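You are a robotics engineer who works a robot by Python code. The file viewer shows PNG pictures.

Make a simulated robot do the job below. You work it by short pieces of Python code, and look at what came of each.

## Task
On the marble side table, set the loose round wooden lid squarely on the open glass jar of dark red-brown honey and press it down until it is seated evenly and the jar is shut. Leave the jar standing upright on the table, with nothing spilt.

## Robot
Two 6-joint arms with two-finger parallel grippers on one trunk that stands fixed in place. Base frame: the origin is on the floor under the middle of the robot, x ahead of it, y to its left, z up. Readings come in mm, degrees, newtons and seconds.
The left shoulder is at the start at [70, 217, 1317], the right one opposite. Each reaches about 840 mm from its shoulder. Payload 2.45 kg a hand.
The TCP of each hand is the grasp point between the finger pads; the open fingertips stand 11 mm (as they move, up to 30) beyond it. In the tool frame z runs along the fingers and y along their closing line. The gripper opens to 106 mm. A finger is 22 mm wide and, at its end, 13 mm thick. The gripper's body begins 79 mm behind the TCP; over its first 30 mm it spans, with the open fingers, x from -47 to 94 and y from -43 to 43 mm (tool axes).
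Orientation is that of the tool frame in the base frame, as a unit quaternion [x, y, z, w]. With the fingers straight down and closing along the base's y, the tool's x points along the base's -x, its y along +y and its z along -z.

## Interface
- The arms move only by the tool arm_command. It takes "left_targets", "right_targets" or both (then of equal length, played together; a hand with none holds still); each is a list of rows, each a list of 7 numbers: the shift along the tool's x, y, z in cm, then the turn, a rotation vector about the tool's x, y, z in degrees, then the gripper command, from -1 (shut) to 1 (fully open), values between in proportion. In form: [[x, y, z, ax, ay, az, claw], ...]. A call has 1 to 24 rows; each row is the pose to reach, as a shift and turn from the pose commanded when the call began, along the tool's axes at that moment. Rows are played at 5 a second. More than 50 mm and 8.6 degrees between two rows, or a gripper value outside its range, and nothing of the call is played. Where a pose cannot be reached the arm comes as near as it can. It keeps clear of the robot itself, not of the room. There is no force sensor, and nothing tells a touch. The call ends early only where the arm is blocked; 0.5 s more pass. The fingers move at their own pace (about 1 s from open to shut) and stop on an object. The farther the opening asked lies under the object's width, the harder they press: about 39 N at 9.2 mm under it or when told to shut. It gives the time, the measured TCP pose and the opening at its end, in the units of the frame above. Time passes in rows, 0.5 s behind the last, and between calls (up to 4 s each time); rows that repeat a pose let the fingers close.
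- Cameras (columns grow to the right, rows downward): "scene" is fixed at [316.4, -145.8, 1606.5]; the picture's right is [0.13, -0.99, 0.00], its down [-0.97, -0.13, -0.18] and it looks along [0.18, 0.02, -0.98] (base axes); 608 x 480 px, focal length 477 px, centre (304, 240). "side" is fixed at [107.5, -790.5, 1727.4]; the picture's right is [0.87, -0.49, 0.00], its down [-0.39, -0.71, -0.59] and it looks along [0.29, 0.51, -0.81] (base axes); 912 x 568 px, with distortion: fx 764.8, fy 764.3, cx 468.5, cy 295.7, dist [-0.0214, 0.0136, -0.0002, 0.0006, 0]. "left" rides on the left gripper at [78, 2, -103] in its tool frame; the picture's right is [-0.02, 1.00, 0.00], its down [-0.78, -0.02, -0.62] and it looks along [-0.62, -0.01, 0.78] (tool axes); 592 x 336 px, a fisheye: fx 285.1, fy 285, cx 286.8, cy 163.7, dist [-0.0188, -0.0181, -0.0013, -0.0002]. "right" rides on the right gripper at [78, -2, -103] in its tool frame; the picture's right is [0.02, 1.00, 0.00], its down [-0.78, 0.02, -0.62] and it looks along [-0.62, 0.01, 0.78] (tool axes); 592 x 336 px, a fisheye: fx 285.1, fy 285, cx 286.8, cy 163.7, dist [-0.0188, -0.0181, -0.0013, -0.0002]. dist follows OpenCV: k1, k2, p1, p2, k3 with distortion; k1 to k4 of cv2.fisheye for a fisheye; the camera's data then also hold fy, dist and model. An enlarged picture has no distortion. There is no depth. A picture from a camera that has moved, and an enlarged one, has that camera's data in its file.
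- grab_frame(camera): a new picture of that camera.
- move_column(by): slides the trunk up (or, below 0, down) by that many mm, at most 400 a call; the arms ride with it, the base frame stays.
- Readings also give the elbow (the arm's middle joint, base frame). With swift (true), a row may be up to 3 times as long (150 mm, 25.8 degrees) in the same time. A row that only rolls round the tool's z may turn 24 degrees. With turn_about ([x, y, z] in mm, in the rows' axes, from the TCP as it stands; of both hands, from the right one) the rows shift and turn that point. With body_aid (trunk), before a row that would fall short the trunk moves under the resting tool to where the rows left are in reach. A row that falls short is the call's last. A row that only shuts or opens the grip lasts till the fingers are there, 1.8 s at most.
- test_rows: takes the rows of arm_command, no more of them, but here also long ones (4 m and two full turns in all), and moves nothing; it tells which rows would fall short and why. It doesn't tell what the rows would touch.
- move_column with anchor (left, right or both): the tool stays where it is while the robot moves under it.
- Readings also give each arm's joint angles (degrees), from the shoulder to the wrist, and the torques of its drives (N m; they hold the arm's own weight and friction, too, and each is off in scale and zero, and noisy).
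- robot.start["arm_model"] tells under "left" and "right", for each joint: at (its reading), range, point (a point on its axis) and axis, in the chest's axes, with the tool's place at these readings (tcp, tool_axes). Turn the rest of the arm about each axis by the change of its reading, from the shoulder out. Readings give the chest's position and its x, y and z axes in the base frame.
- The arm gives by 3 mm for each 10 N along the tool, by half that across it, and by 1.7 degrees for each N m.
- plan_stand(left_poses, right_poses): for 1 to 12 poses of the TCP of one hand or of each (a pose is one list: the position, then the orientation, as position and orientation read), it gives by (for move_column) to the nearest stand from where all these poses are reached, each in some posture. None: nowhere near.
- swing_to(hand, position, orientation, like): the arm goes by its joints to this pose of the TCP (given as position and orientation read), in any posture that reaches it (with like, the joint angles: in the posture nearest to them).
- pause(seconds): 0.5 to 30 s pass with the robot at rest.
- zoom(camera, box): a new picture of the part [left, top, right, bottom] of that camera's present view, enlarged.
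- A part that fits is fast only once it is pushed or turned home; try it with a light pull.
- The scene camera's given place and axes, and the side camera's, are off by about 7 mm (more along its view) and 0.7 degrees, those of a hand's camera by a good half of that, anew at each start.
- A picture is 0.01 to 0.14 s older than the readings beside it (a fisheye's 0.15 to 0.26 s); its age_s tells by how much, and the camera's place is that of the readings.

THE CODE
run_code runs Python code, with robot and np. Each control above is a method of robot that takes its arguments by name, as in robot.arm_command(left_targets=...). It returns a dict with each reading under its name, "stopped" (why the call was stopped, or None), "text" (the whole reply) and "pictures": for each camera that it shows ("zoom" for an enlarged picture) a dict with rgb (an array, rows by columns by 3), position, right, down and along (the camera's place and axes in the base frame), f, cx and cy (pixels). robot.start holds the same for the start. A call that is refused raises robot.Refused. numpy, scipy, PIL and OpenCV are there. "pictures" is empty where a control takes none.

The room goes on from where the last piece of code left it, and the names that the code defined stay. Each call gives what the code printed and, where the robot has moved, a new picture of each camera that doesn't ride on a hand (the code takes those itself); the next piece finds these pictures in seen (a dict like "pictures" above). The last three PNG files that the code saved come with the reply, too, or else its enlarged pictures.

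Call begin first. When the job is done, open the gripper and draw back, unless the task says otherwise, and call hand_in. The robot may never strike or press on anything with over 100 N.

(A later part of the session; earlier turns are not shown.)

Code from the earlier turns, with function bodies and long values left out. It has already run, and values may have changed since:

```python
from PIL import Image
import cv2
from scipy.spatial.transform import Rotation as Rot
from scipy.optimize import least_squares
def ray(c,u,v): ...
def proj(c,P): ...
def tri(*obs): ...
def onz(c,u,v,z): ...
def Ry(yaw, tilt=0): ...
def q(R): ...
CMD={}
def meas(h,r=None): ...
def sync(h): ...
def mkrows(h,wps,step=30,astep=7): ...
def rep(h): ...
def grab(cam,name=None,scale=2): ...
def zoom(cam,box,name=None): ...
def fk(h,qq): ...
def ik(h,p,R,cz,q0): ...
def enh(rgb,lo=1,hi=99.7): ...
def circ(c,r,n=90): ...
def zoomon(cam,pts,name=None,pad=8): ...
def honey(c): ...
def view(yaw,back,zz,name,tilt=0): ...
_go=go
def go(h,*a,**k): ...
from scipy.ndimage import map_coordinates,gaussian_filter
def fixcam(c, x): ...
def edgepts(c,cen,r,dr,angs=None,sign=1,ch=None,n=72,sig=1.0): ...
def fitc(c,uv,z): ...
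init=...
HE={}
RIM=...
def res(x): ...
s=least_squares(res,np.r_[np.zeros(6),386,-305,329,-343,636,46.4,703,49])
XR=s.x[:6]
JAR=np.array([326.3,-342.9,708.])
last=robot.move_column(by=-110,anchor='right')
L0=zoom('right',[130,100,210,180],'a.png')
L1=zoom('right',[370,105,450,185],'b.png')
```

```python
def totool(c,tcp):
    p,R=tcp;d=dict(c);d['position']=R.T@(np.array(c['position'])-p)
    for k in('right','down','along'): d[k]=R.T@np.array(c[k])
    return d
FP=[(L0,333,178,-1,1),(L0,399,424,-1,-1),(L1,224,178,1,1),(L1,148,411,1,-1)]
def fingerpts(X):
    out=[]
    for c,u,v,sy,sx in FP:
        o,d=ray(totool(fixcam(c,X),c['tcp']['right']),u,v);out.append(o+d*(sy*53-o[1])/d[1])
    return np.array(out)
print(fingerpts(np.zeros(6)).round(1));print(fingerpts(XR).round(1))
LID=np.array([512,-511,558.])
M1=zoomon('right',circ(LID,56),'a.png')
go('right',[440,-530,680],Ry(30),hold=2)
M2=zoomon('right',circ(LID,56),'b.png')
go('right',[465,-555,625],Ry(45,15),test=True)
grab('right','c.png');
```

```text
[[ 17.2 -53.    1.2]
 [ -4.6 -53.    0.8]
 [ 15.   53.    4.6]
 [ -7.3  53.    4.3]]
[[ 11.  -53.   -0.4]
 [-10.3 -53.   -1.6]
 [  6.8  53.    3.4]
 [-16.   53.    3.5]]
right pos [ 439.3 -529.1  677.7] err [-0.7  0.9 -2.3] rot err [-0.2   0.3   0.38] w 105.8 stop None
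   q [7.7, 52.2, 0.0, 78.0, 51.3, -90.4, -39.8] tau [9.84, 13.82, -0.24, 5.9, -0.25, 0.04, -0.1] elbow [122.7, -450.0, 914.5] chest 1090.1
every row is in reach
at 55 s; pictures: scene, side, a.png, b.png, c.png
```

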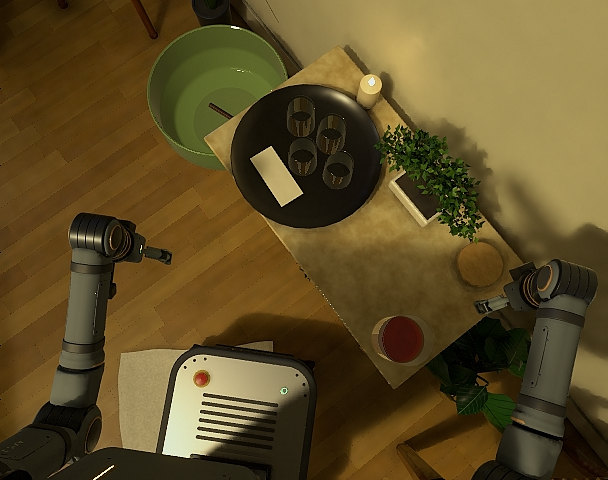

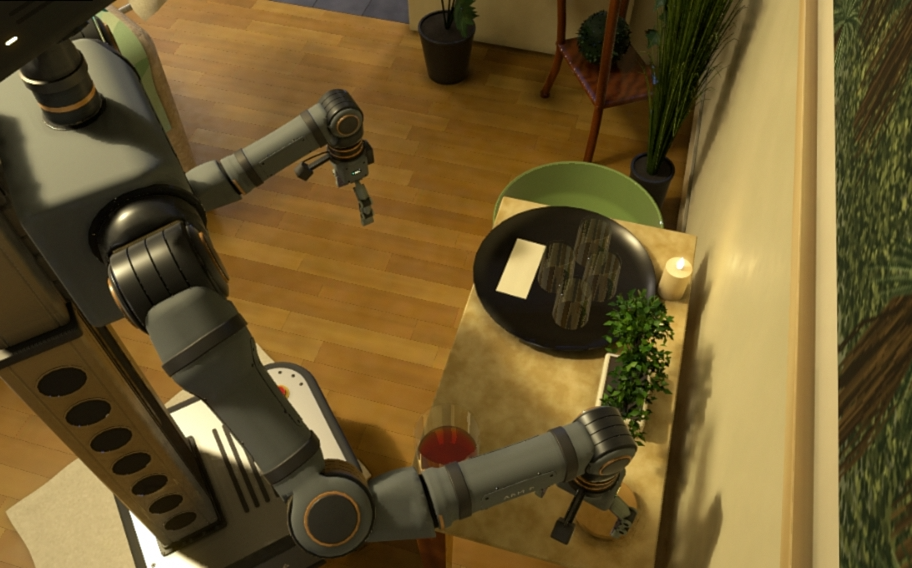

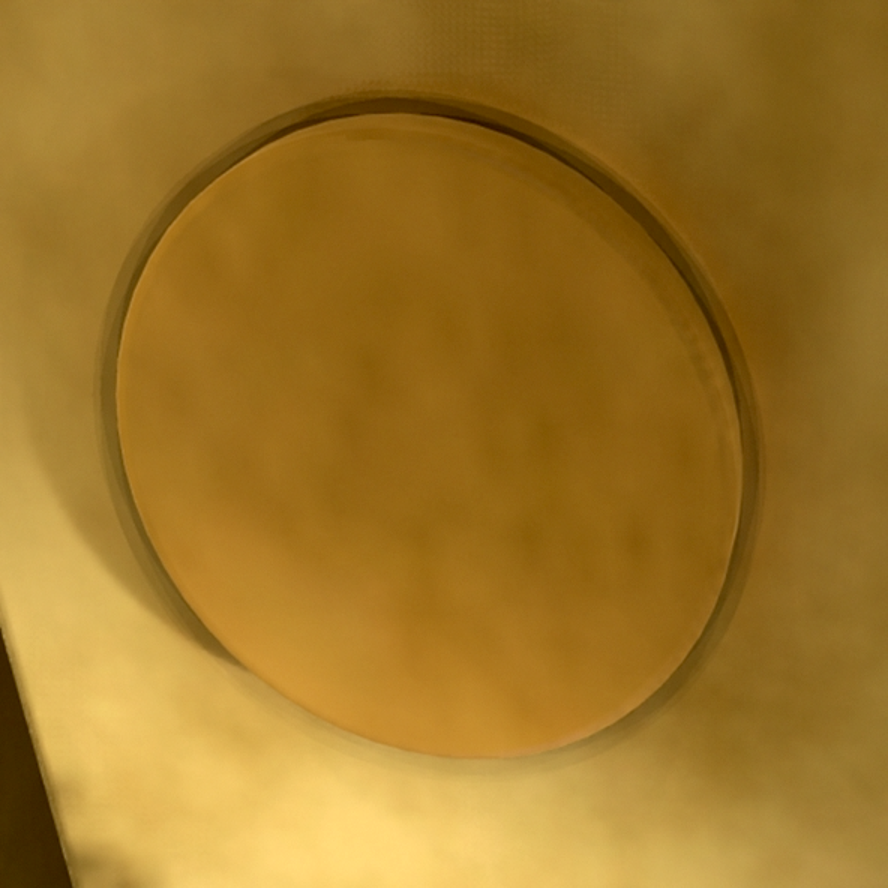

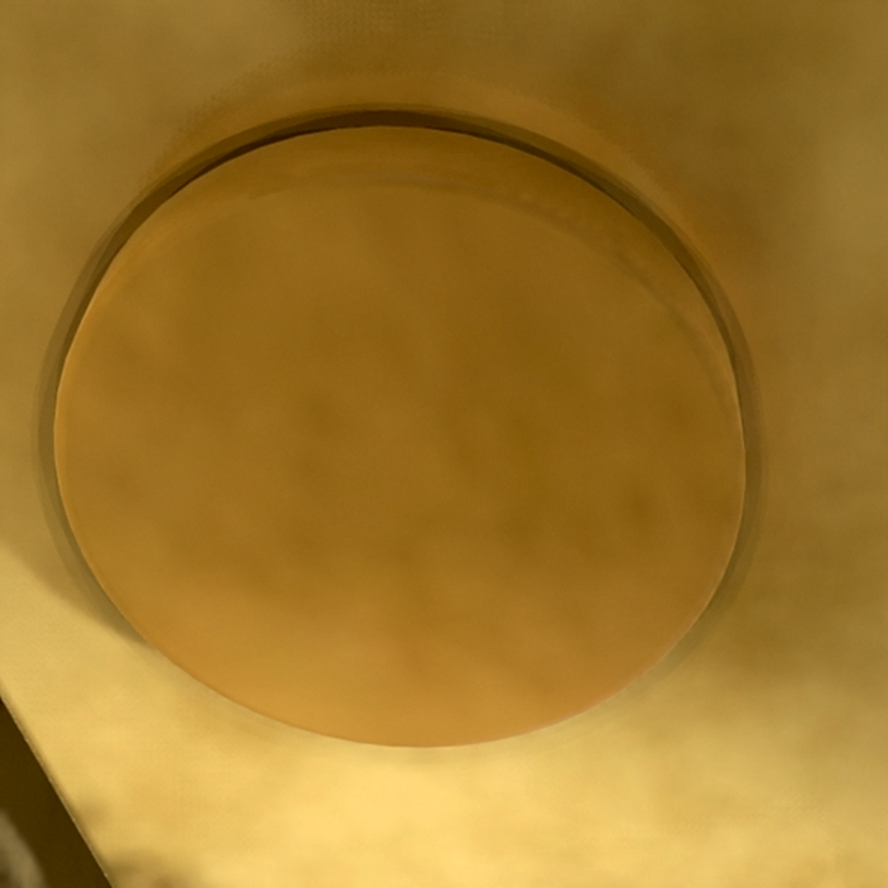

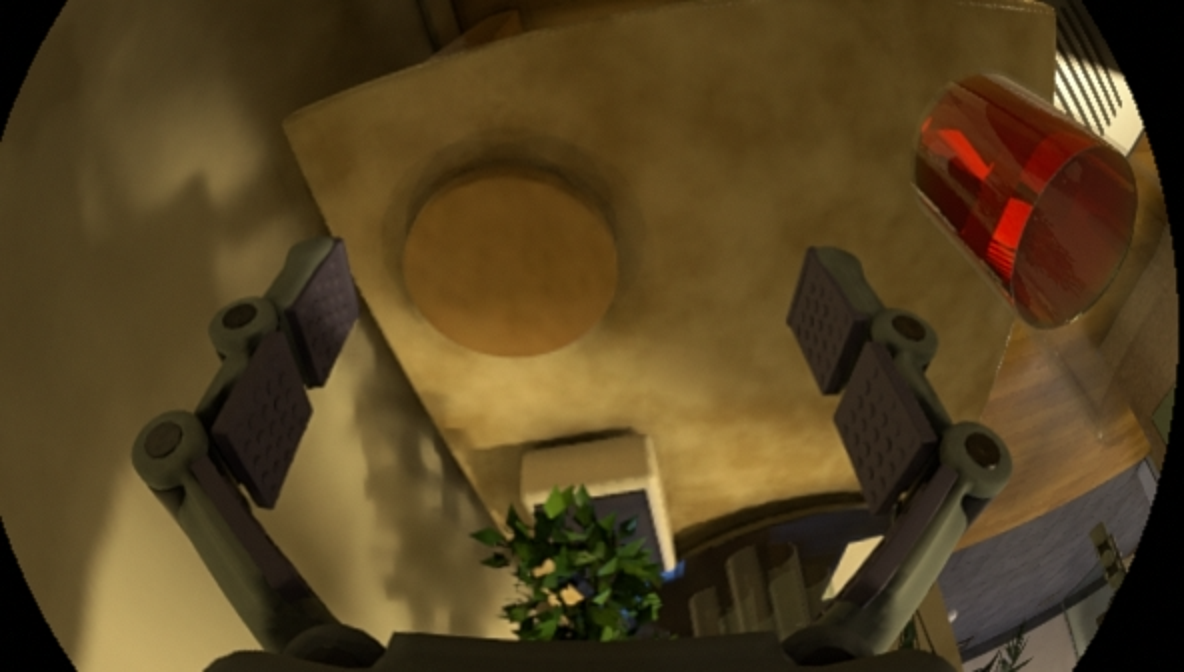

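```python
K4=zoomon('right',np.r_[circ(JAR,50),circ([JAR[0],JAR[1],540],50)],'a.png',pad=3)
go('right',[425,-565,600],Ry(40,22),test=True)
go('right',[425,-565,600],Ry(40,22),hold=2)
M3=zoomon('right',circ(LID,56),'b.png')
grab('right','c.png');
```

```text
every row is in reach
right pos [ 424.1 -566.5  599.7] err [-0.9 -1.5 -0.3] rot err [-0.04  0.01  0.04] w 105.8 stop None
   q [1.1, 53.8, 0.0, 57.4, 80.1, -65.2, -75.3] tau [7.93, 15.24, -0.28, 4.47, 0.41, 0.19, -0.19] elbow [102.9, -459.9, 913.5] chest 1090.2
at 56 s; pictures: scene, side, a.png, b.png, c.png
```

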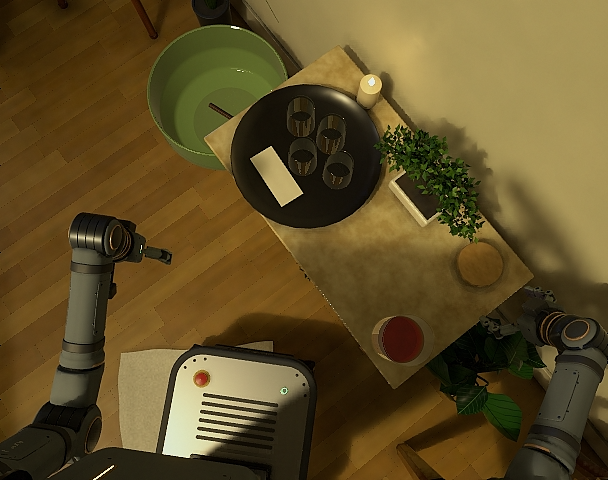

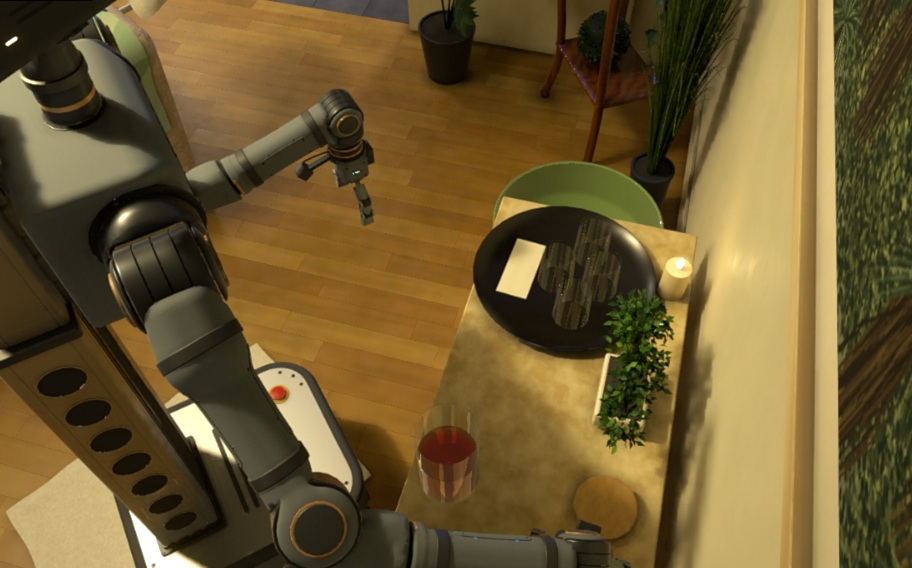

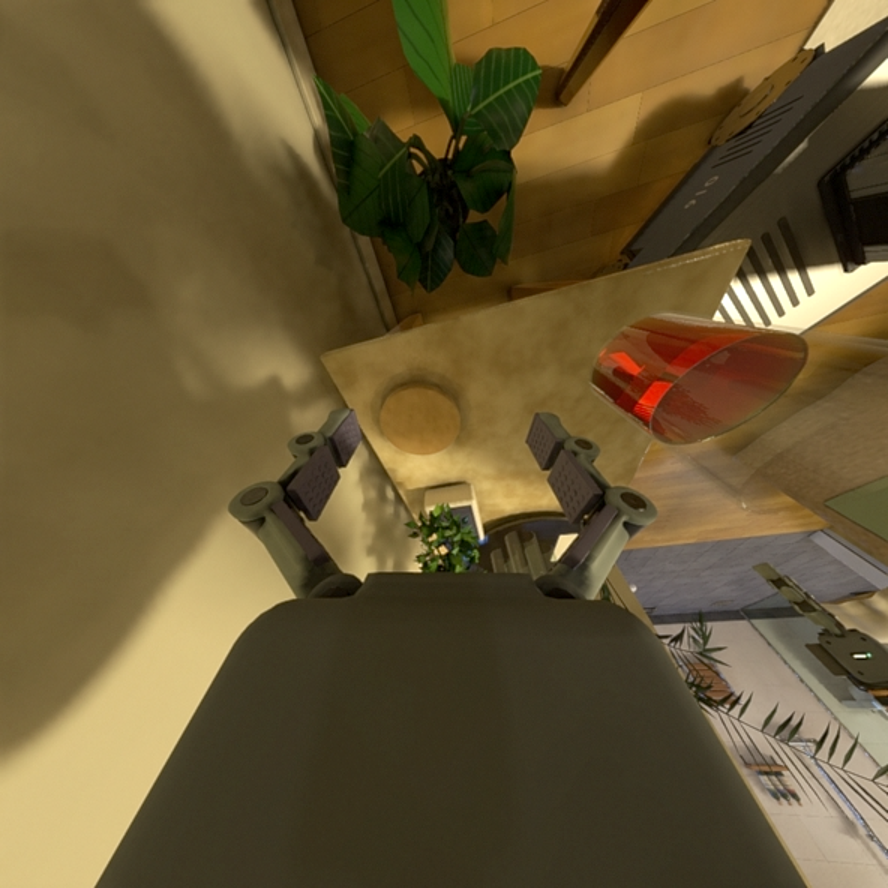

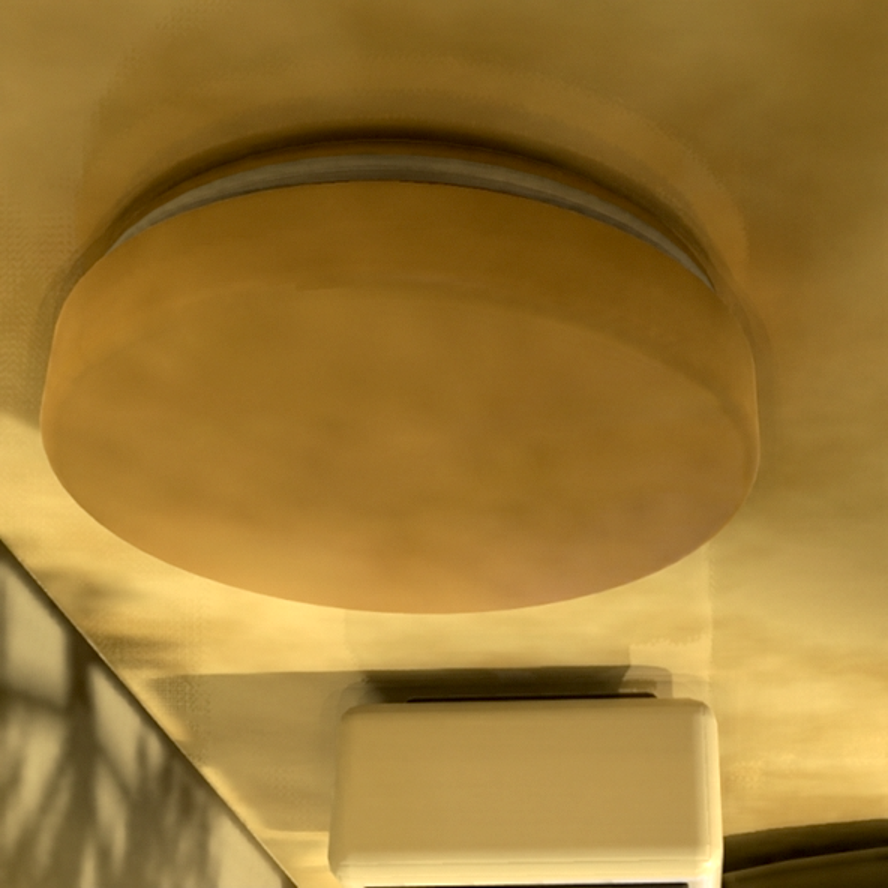

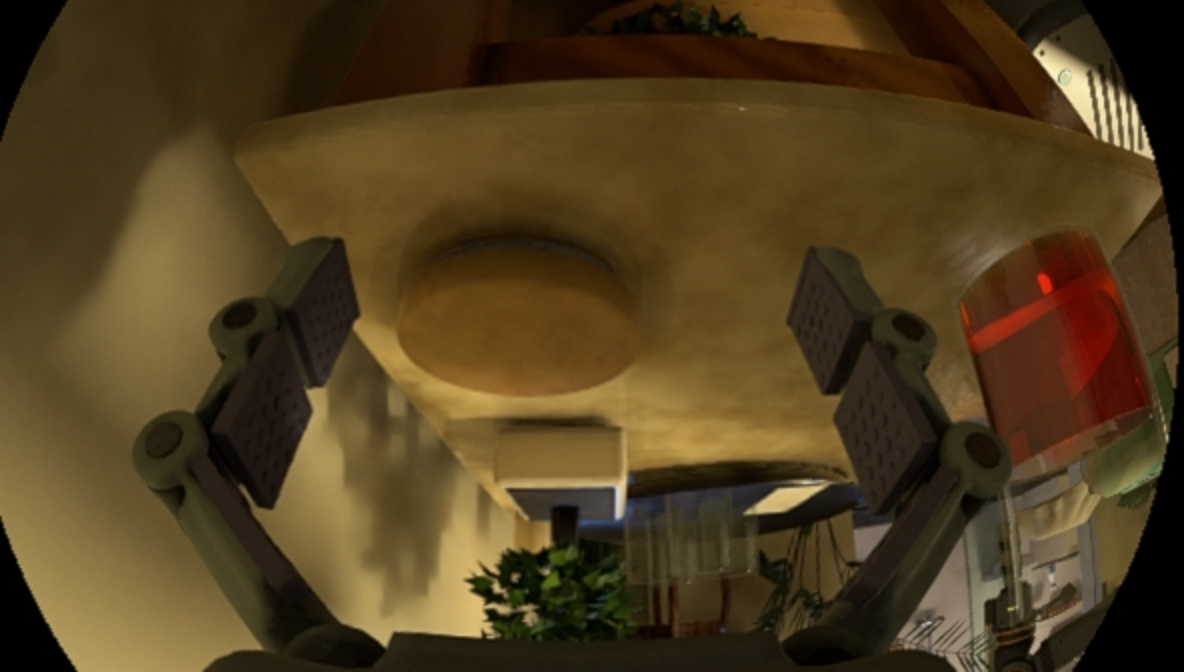

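```python
LT={'M1':[(117,400),(133,500),(190,608),(260,682),(350,735),(480,758),(580,738),(660,688),(722,590)],
    'M2':[(55,450),(75,535),(140,635),(220,693),(320,734),(425,747),(540,730),(630,683),(700,615),(746,480)],
    'M3':[(41,430),(65,493),(130,545),(240,590),(340,608),(430,614),(540,603),(640,575),(720,526),(759,460)]}
LB={'M1':[(270,145),(400,113),(500,133),(600,190),(690,292)],'M2':[(180,190),(280,142),(385,126),(500,143),(600,190),(680,266)],'M3':[(120,245),(200,206),(300,185),(385,181),(480,189),(580,212),(680,262)]}
PB={'M3':[(200,177),(300,145),(385,138),(480,147),(600,187)]}
def snap(c,pts,w=5):
    # refine eye-picked points along the normal to the strongest colour edge
    im=gaussian_filter(c['rgb'].astype(float),(1,1,0));pts=np.array(pts)/1.5;cen=np.array([275,280.]);out=[]
    for p in pts:
        n=(p-cen)/np.linalg.norm(p-cen);t=np.linspace(-w,w,41)/1.5;uv=p+t[:,None]*n
        v=np.stack([map_coordinates(im[...,k],[uv[:,1],uv[:,0]],order=1) for k in range(3)],1)
        out.append(uv[np.argmax(np.linalg.norm(np.gradient(v,axis=0),axis=1))])
    return np.array(out)
LTs={k:snap(globals()[k],v) for k,v in LT.items()};LBs={k:snap(globals()[k],v) for k,v in LB.items()}
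K4h=np.array([(650,420),(660,438),(690,443),(740,424),(790,385),(808,352),(790,333),(750,337),(700,361),(665,393)])/1.5
def cres(c,uv,cen,z,r):
    P=np.array([onz(c,u,v,z) for u,v in uv]);return np.linalg.norm(P[:,:2]-cen,axis=1)-r
names='dx dy dz rx ry rz j0x j0y jx jy hz hr rimz rimr lx ly ltop lbot lr fy fz fw'.split()
def res2(x,usef=True):
    out=list(res(x[:14]))
    for nm in LT:
        c=fixcam(globals()[nm],x[:6])
        out+=list(cres(c,LTs[nm],x[14:16],x[16],x[18]-.5)/.8)+list(cres(c,LBs[nm],x[14:16],x[17],x[18])/.8)
    out+=list(cres(fixcam(K4,x[:6]),K4h,x[8:10],x[10],x[11])/2)
    for c,u,v,sy,sx in FP:
        o,d=ray(totool(fixcam(c,x[:6]),c['tcp']['right']),u,v);P=np.array([sx*x[21],sy*x[19],x[20]])
        out+=list(np.cross(P-o,d)/(.4 if usef else 40))
    out+=[(x[19]-54.5)/1.5,(x[21]-10.5)/1,(x[20]-9)/3]
    return np.array(out)
for usef in (False,True):
    s2=least_squares(res2,np.r_[s.x,514,-511,565,552,49.5,54.5,9,10.5],args=(usef,));sd=np.sqrt(np.diag(np.linalg.inv(s2.jac.T@s2.jac)))
    print(usef,s2.cost,' '.join(f'{n}={v:.1f}±{e:.1f}' for n,v,e in zip(names,s2.x,sd)))
    x=s2.x
    for nm in LT: print('  ',nm,fitc(fixcam(globals()[nm],x[:6]),LTs[nm],x[16])[0].round(1))
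    for nm in HE: print('  ',nm,fitc(fixcam(globals()[nm],x[:6]),HE[nm],x[10])[0].round(1))
    print(fingerpts(x[:6]).round(1))
```

```text
False 75.42411648388659 dx=-0.4±0.5 dy=0.1±1.3 dz=8.0±1.6 rx=-0.5±0.1 ry=0.0±0.1 rz=0.1±0.1 j0x=386.8±0.1 j0y=-305.2±0.1 jx=326.3±0.2 jy=-343.4±0.2 hz=627.7±2.1 hr=47.0±0.1 rimz=699.3±2.1 rimr=49.5±0.3 lx=516.6±0.5 ly=-516.4±0.4 ltop=559.5±1.4 lbot=545.3±1.2 lr=49.9±0.2 fy=54.5±1.5 fz=9.0±3.0 fw=10.5±1.0
   M1 [ 515.2 -516.7   49.8]
   M2 [ 517.  -516.6   49.8]
   M3 [ 516.1 -516.    49.5]
   J1 [ 386.1 -305.8   47.2]
   J2 [ 387.2 -306.    47.1]
   J3 [ 387.  -304.5   47. ]
   J4 [ 387.4 -304.3   47.1]
   J5 [ 327.6 -344.2   46.5]
   K1 [ 326.2 -343.3   47.2]
   K2 [ 325.7 -342.9   46.9]
   K3 [ 325.6 -344.1   47.1]
[[ 11.5 -53.    6.6]
 [-10.2 -53.    5.9]
 [  8.8  53.   10.6]
 [-13.5  53.   10.1]]
True 83.15627963379728 dx=0.7±0.4 dy=-0.3±1.1 dz=8.3±1.4 rx=-0.5±0.1 ry=-0.2±0.1 rz=-0.0±0.1 j0x=386.8±0.1 j0y=-305.2±0.1 jx=326.2±0.2 jy=-343.4±0.2 hz=626.7±1.8 hr=47.1±0.1 rimz=698.4±1.8 rimr=49.5±0.3 lx=516.4±0.5 ly=-516.5±0.3 ltop=559.1±1.2 lbot=544.9±1.0 lr=49.9±0.2 fy=52.5±0.4 fz=7.9±1.7 fw=11.0±0.2
   M1 [ 515.3 -517.1   49.9]
   M2 [ 516.8 -516.6   49.8]
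   M3 [ 517.  -515.7   48.6]
   J1 [ 386.1 -305.9   47.3]
   J2 [ 387.2 -306.    47.2]
   J3 [ 387.1 -304.5   47.1]
   J4 [ 387.4 -304.3   47.2]
   J5 [ 327.3 -344.1   46.5]
   K1 [ 326.2 -343.3   47.3]
   K2 [ 325.6 -343.    47. ]
   K3 [ 325.5 -344.1   47.1]
[[ 11.  -53.    8.2]
 [-10.9 -53.    7.5]
 [  9.6  53.   10.1]
 [-12.5  53.    9.7]]
at 56 s; pictures: none, as the robot has not moved
```

```python
XR=s2.x[:6].copy();X2=s2.x.copy()
LID=np.array([516.4,-516.5,559.1]);JAR=np.array([326.2,-343.4,698.5])
P1=zoom('right',[220,255,340,336],'a.png')
RG=Ry(45,14)
go('right',[484,-548,610],RG,hold=2)
P2=zoom('right',[220,230,370,336],'b.png')
grab('right','c.png');
go('right',[516.4,-516.5,558],RG,test=True)
```

```text
right pos [ 483.  -549.4  608.8] err [-1.  -1.4 -1.2] rot err [ 0.14 -0.01  0.29] w 105.8 stop None
   q [21.6, 43.5, 0.0, 47.9, 54.5, -76.0, -76.3] tau [12.39, 12.43, -0.29, 6.26, 0.11, 0.13, -0.18] elbow [176.0, -420.6, 901.4] chest 1090.1
every row is in reach
at 57 s; pictures: scene, side, a.png, b.png, c.png
```

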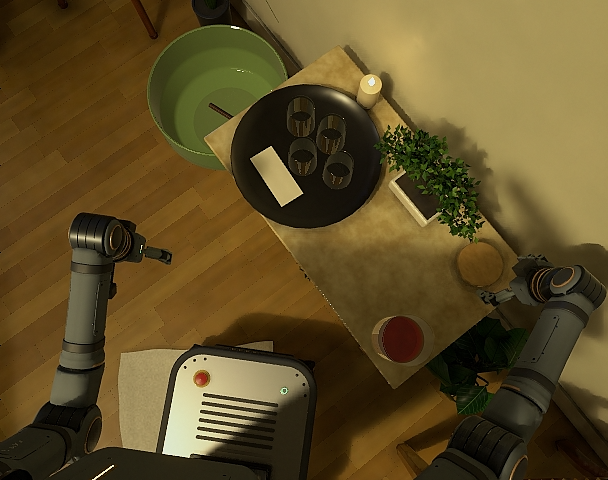

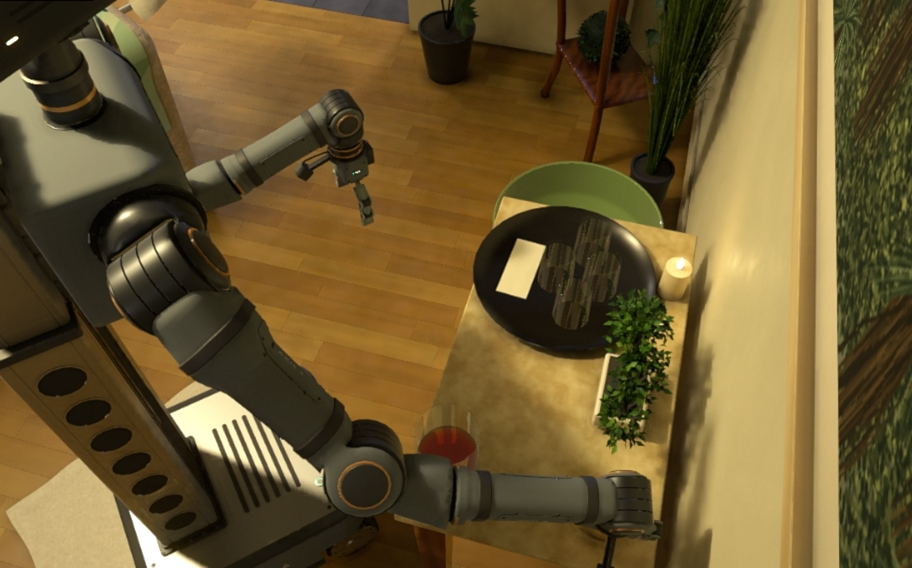

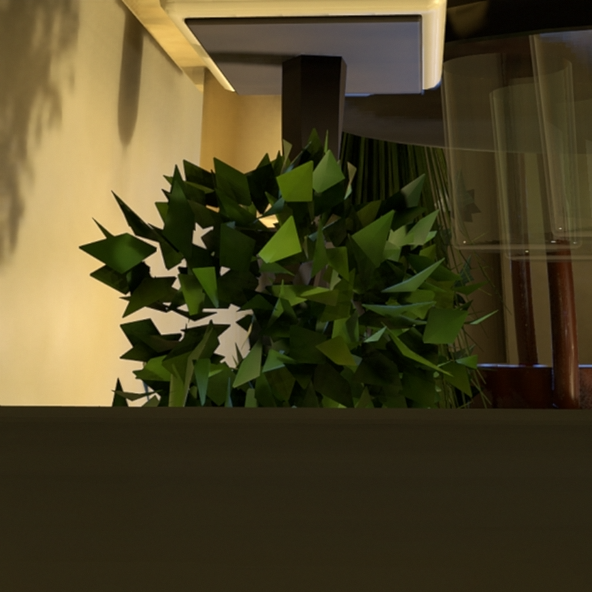

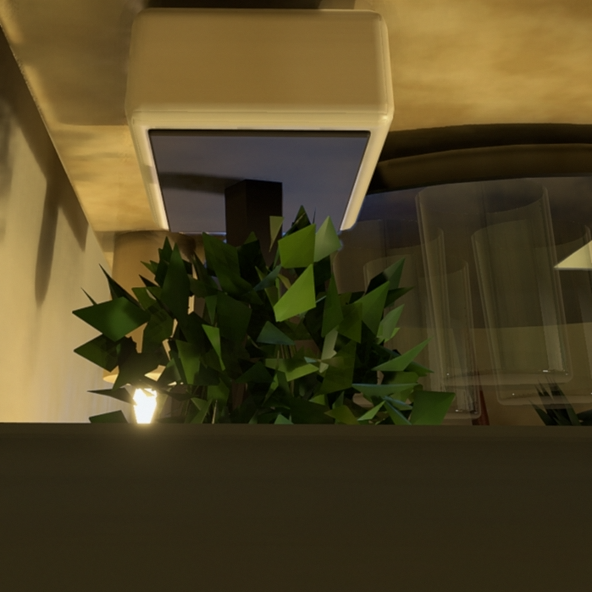

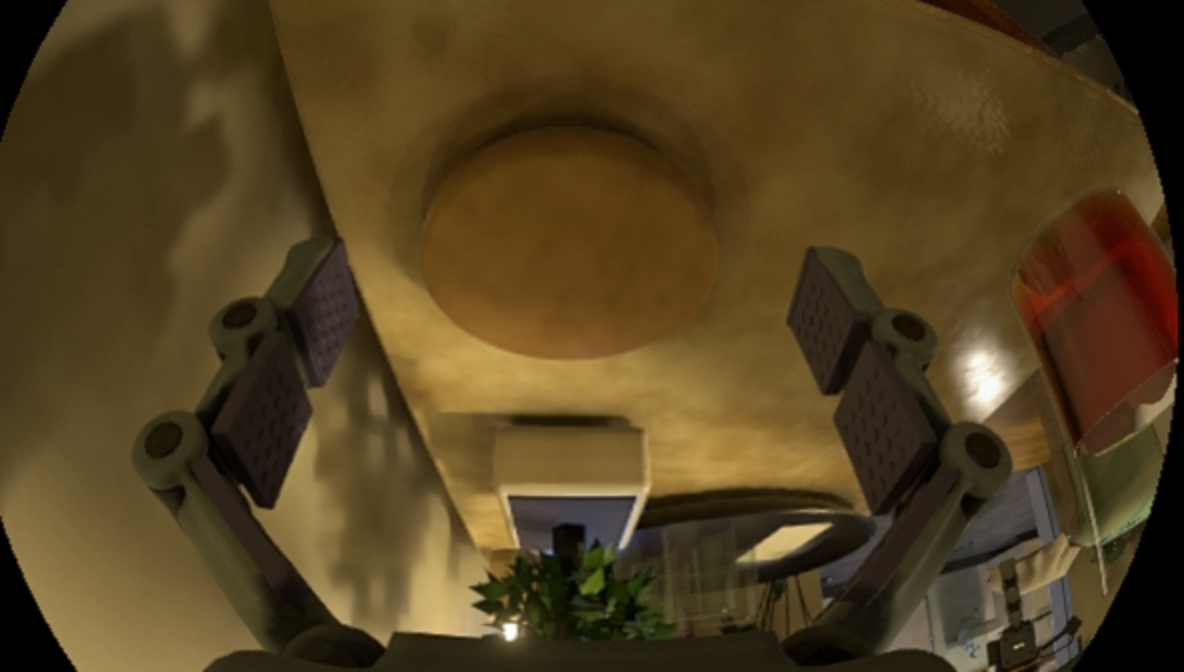

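```python
a,b=fixcam(P1,XR),fixcam(P2,XR)
for pa,pb in [((258,258),(273,311)),((293,214),(312,263)),((79,247),(72,312)),((313,161),(315,224)),((280,200),(281,267))]:
    P,e=tri((a,*pa),(b,*pb));print(P,e,'tool',(RG.T@(P-np.r_[LID[:2],559])).round(0))
def lidfit(c,guess,ztop=None,zbot=None,show=None):
    c=fixcam(c,XR);ztop=ztop or LID[2];zbot=zbot or ztop-14.2
    a0=np.arctan2(*(np.array(guess[:2])-c['position'][:2])[::-1])
    ch=lambda im:im[...,0]/(im[...,1]+8)*100+im[...,0]*.3
    t=edgepts(c,[*guess[:2],ztop],49.5,3,angs=a0+np.radians(np.arange(-80,81,8)),sign=0,ch=lambda im:im[...,1])
    b=edgepts(c,[*guess[:2],zbot],49.9,3,angs=a0+np.radians(np.arange(130,231,8)),sign=0,ch=lambda im:im[...,0])
    s=least_squares(lambda x:np.r_[cres(c,t,x[:2],ztop+x[2],49.4),cres(c,b,x[:2],zbot+x[2],49.9)],[*guess[:2],0],loss='cauchy',f_scale=.2)
    if show:
        im=cv2.resize(enh(c['rgb']),None,fx=1.5,fy=1.5)
        for u,v in np.r_[t,b]: cv2.circle(im,(int(u*1.5),int(v*1.5)),2,(0,255,255),-1)
        Image.fromarray(im).save(show)
    return s.x.round(2),np.median(np.abs(s.fun)).round(2)
M4=zoomon('right',circ(LID,56))
print(lidfit(M4,LID,show='a.png'))
```

```text
[ 548.3 -476.2  649.5] [0.4, 0.4] tool [-71.   6. -75.]
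[ 539.9 -474.6  642.2] [0.3, 0.3] tool [-65.  13. -70.]
[ 588.6 -492.3  646.8] [0.3, 0.3] tool [-87. -34. -69.]
[ 550.7 -460.7  630.6] [0.4, 0.4] tool [-79.  15. -54.]
[ 559.  -462.4  637.8] [0.2, 0.2] tool [-85.   8. -60.]
(array([ 517.15, -516.28,   -1.46]), np.float64(0.15))
at 57 s; pictures: a.png
```

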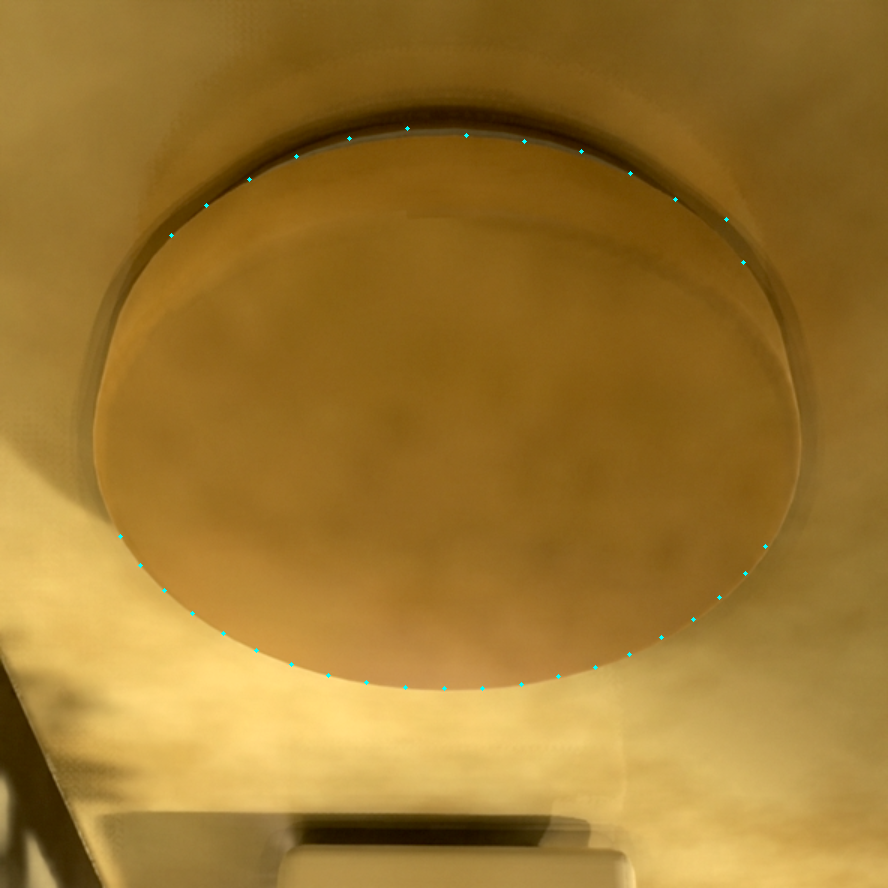

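```python
go('right',[516.5,-516.3,579],RG,step=15,hold=3)
M5=zoomon('right',circ(LID,54),pad=4)
f,e=lidfit(M5,LID,show='a.png');print(f,e)
p,R=meas('right');print('lid top centre in tool',R.T@(np.r_[f[:2],LID[2]+f[2]]-p))
grab('right','b.png');
```

```text
right pos [ 515.7 -515.8  579.3] err [-0.8  0.5  0.3] rot err [ 0.14 -0.01  0.29] w 105.8 stop None
   q [30.4, 35.9, 0.0, 36.8, 45.8, -71.7, -78.4] tau [13.26, 10.22, -0.28, 7.28, 0.15, 0.08, -0.12] elbow [216.7, -390.9, 896.9] chest 1090.1
[ 515.7  -516.89   -1.44] 0.11
lid top centre in tool [ 6.02407288 -0.80158881 20.79773308]
at 59 s; pictures: scene, side, a.png, b.png
```

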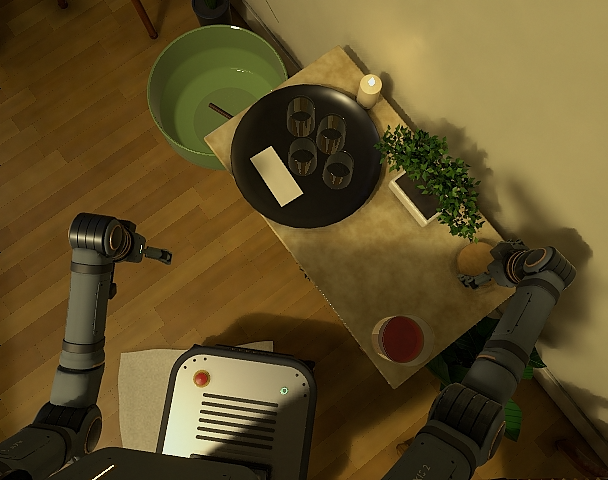

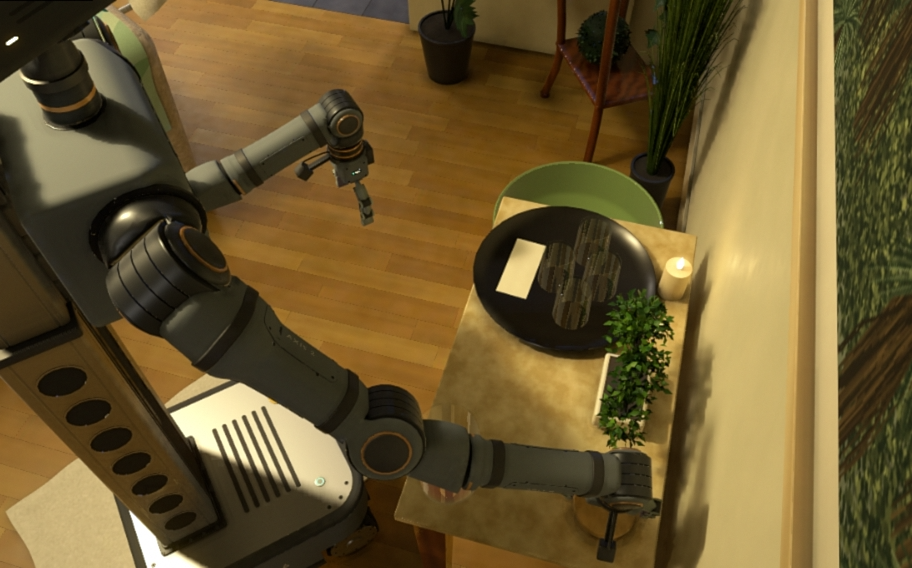

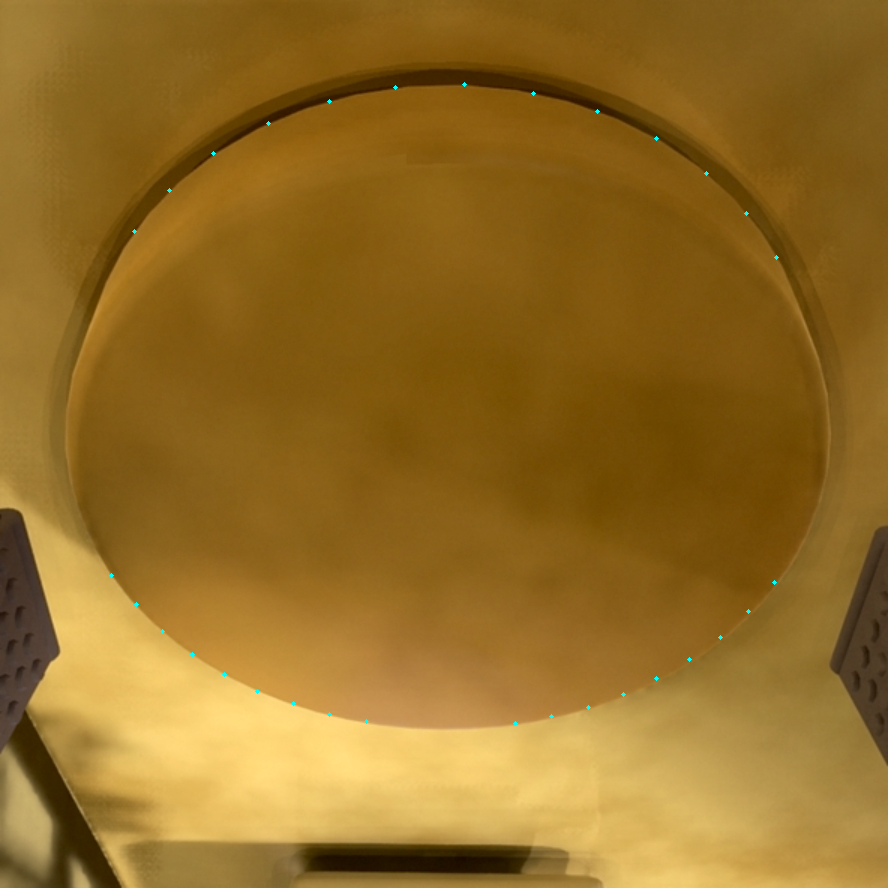

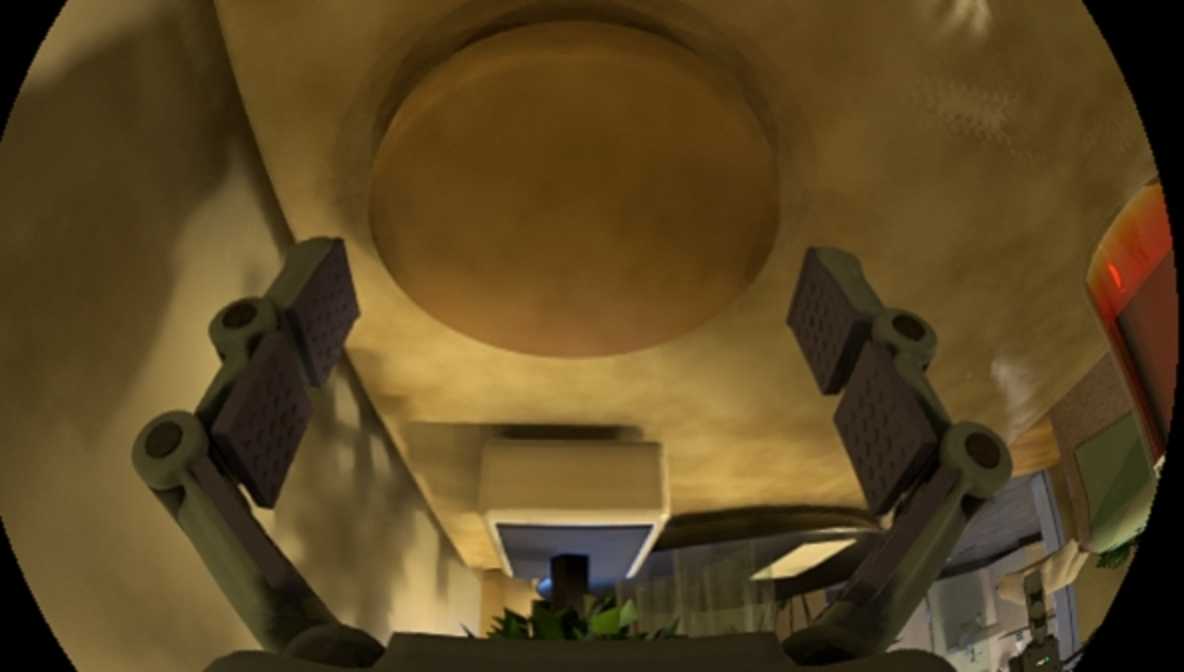

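```python
go('right',[515.7,-518.0,558.7],RG,step=5,hold=2)
M6=zoomon('right',circ(LID,54),pad=4)
f,e=lidfit(M6,LID-[0,0,1.4],show='a.png');print(f,e)
p,R=meas('right');print('lid top centre in tool',R.T@(np.r_[f[:2],LID[2]+f[2]]-p))
grab('right','b.png');
zoom('scene',[430,215,560,320],'c.png');
```

```text
right pos [ 515.8 -520.1  556.9] err [ 0.1 -2.1 -1.8] rot err [ 0.14 -0.01  0.29] w 105.8 stop None
   q [35.9, 34.3, 0.0, 25.6, 44.2, -67.2, -83.8] tau [13.83, 9.24, -0.26, 7.25, 0.09, 0.05, -0.11] elbow [237.7, -384.3, 906.7] chest 1088.4
[ 516.   -516.58   -1.59] 0.12
lid top centre in tool [-2.71023496  2.3353817   0.05584593]
at 60 s; pictures: scene, side, a.png, b.png, c.png
```

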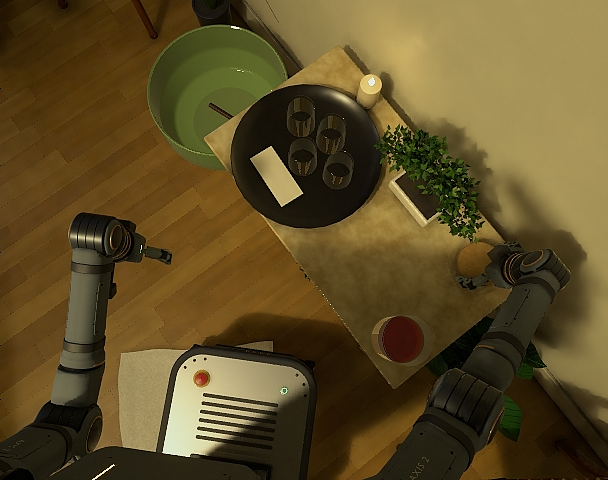

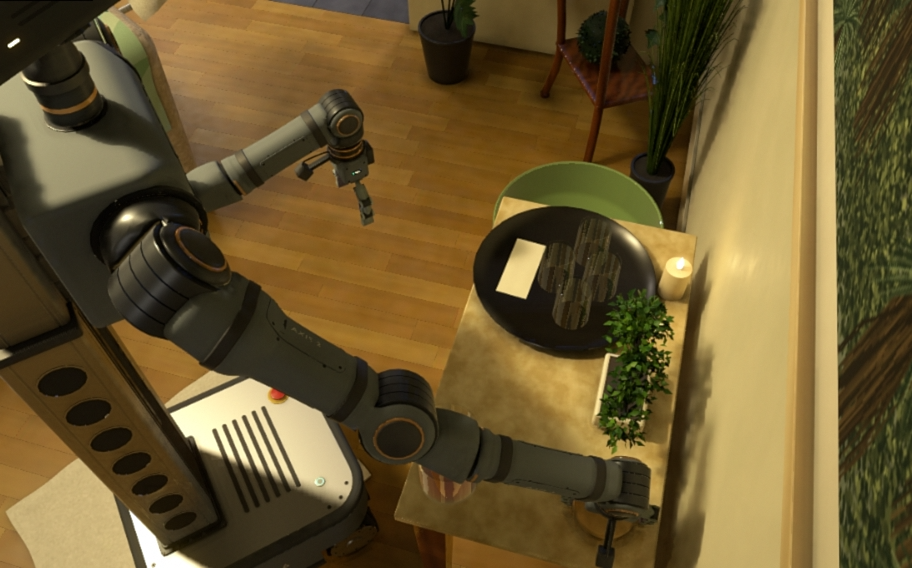

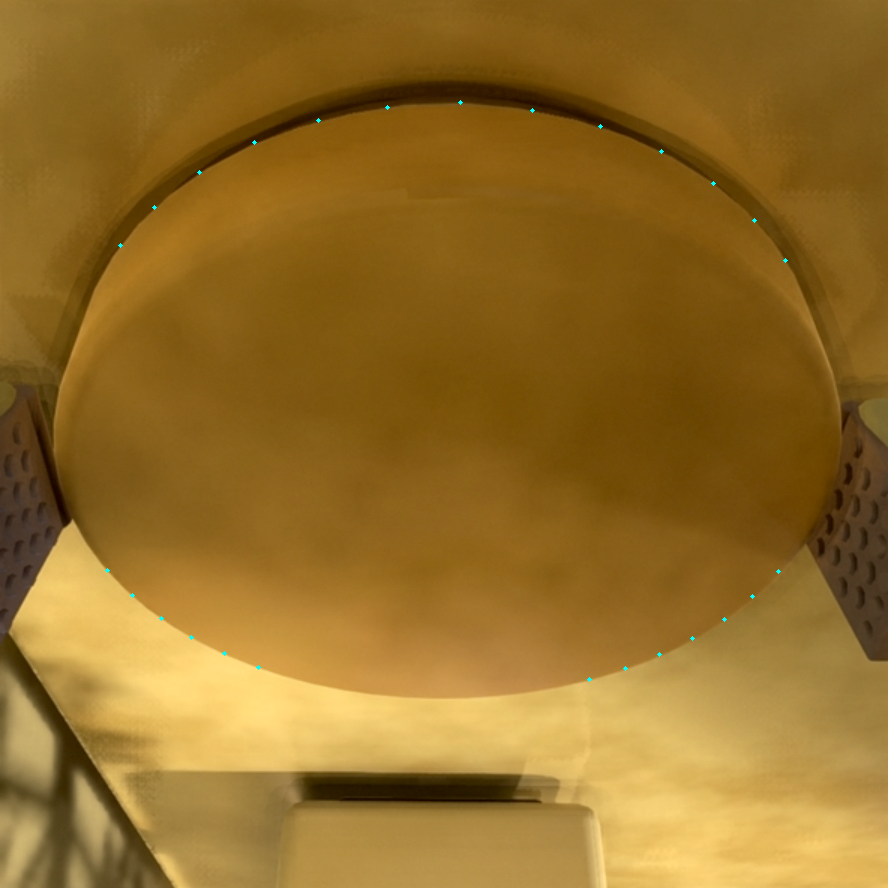

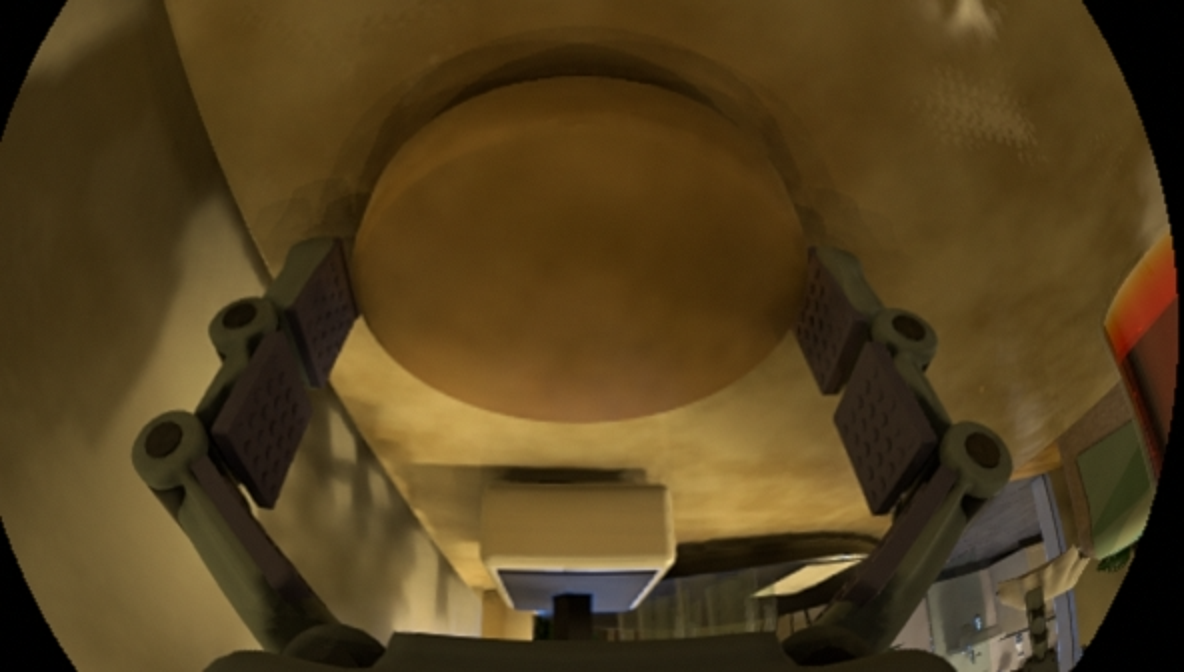

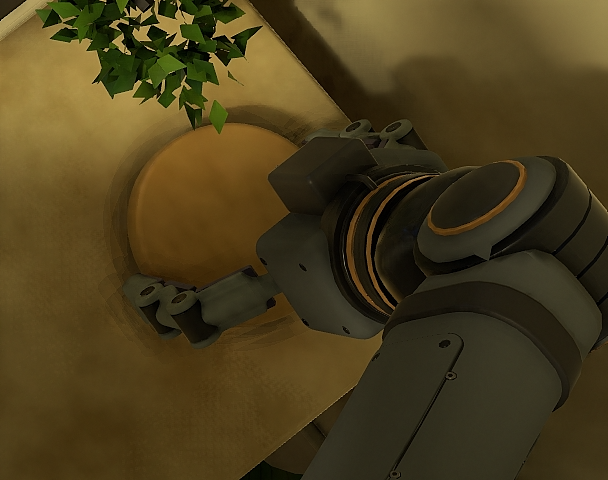

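```python
go('right',CMD['right'][0]+[-0.9,2.3,1.8],hold=2)
go('right',c=0.62,hold=5)
G0=zoomon('right',circ(LID,54),pad=4)
f,e=lidfit(G0,LID-[0,0,1.4],show='a.png');print(f,e)
p,R=meas('right');print('lid top centre in tool',R.T@(np.r_[f[:2],LID[2]+f[2]]-p))
RGm=R.copy()
go('right',CMD['right'][0]+[-8,-8,25],step=8,hold=1)
G1=zoomon('right',circ(LID+[-8,-8,25],54),pad=4)
f,e=lidfit(G1,LID+[-8,-8,23.6],ztop=LID[2]+25,show='b.png');print(f,e)
p,R=meas('right');print('lid top centre in tool',R.T@(np.r_[f[:2],LID[2]+25+f[2]]-p))
grab('right','c.png');
```

```text
right pos [ 514.6 -516.4  560.7] err [-0.2 -0.7  0.2] rot err [-0.01  0.05  0.28] w 105.8 stop None
   q [33.9, 34.5, 0.0, 29.2, 44.7, -68.3, -82.1] tau [14.5, 10.13, -0.36, 7.2, 0.08, -0.08, -0.1] elbow [230.9, -383.7, 904.9] chest 1088.4
right pos [ 515.9 -517.   560.4] err [ 1.1 -1.3 -0.1] rot err [ 0.14 -0.01  0.29] w 100.1 stop None
   q [33.6, 34.6, 0.0, 29.7, 44.7, -68.5, -81.8] tau [12.88, 9.64, -0.27, 6.21, -0.06, 0.03, -0.11] elbow [228.7, -386.6, 903.9] chest 1088.4
[ 514.71 -514.19   -1.69] 0.1
lid top centre in tool [-0.39500077  2.81786194  3.18683675]
right pos [ 507.3 -523.8  585.5] err [ 0.5 -0.1  0. ] rot err [0.1  0.12 0.14] w 100.1 stop None
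   q [27.2, 38.0, 0.0, 41.6, 48.1, -73.6, -76.8] tau [13.72, 11.73, -0.27, 7.08, 0.25, -0.04, -0.16] elbow [203.3, -400.1, 892.8] chest 1088.4
[ 507.92 -521.96   -2.48] 0.09
lid top centre in tool [-0.7513536   0.84789655  4.18819044]
at 64 s; pictures: scene, side, a.png, b.png, c.png
```

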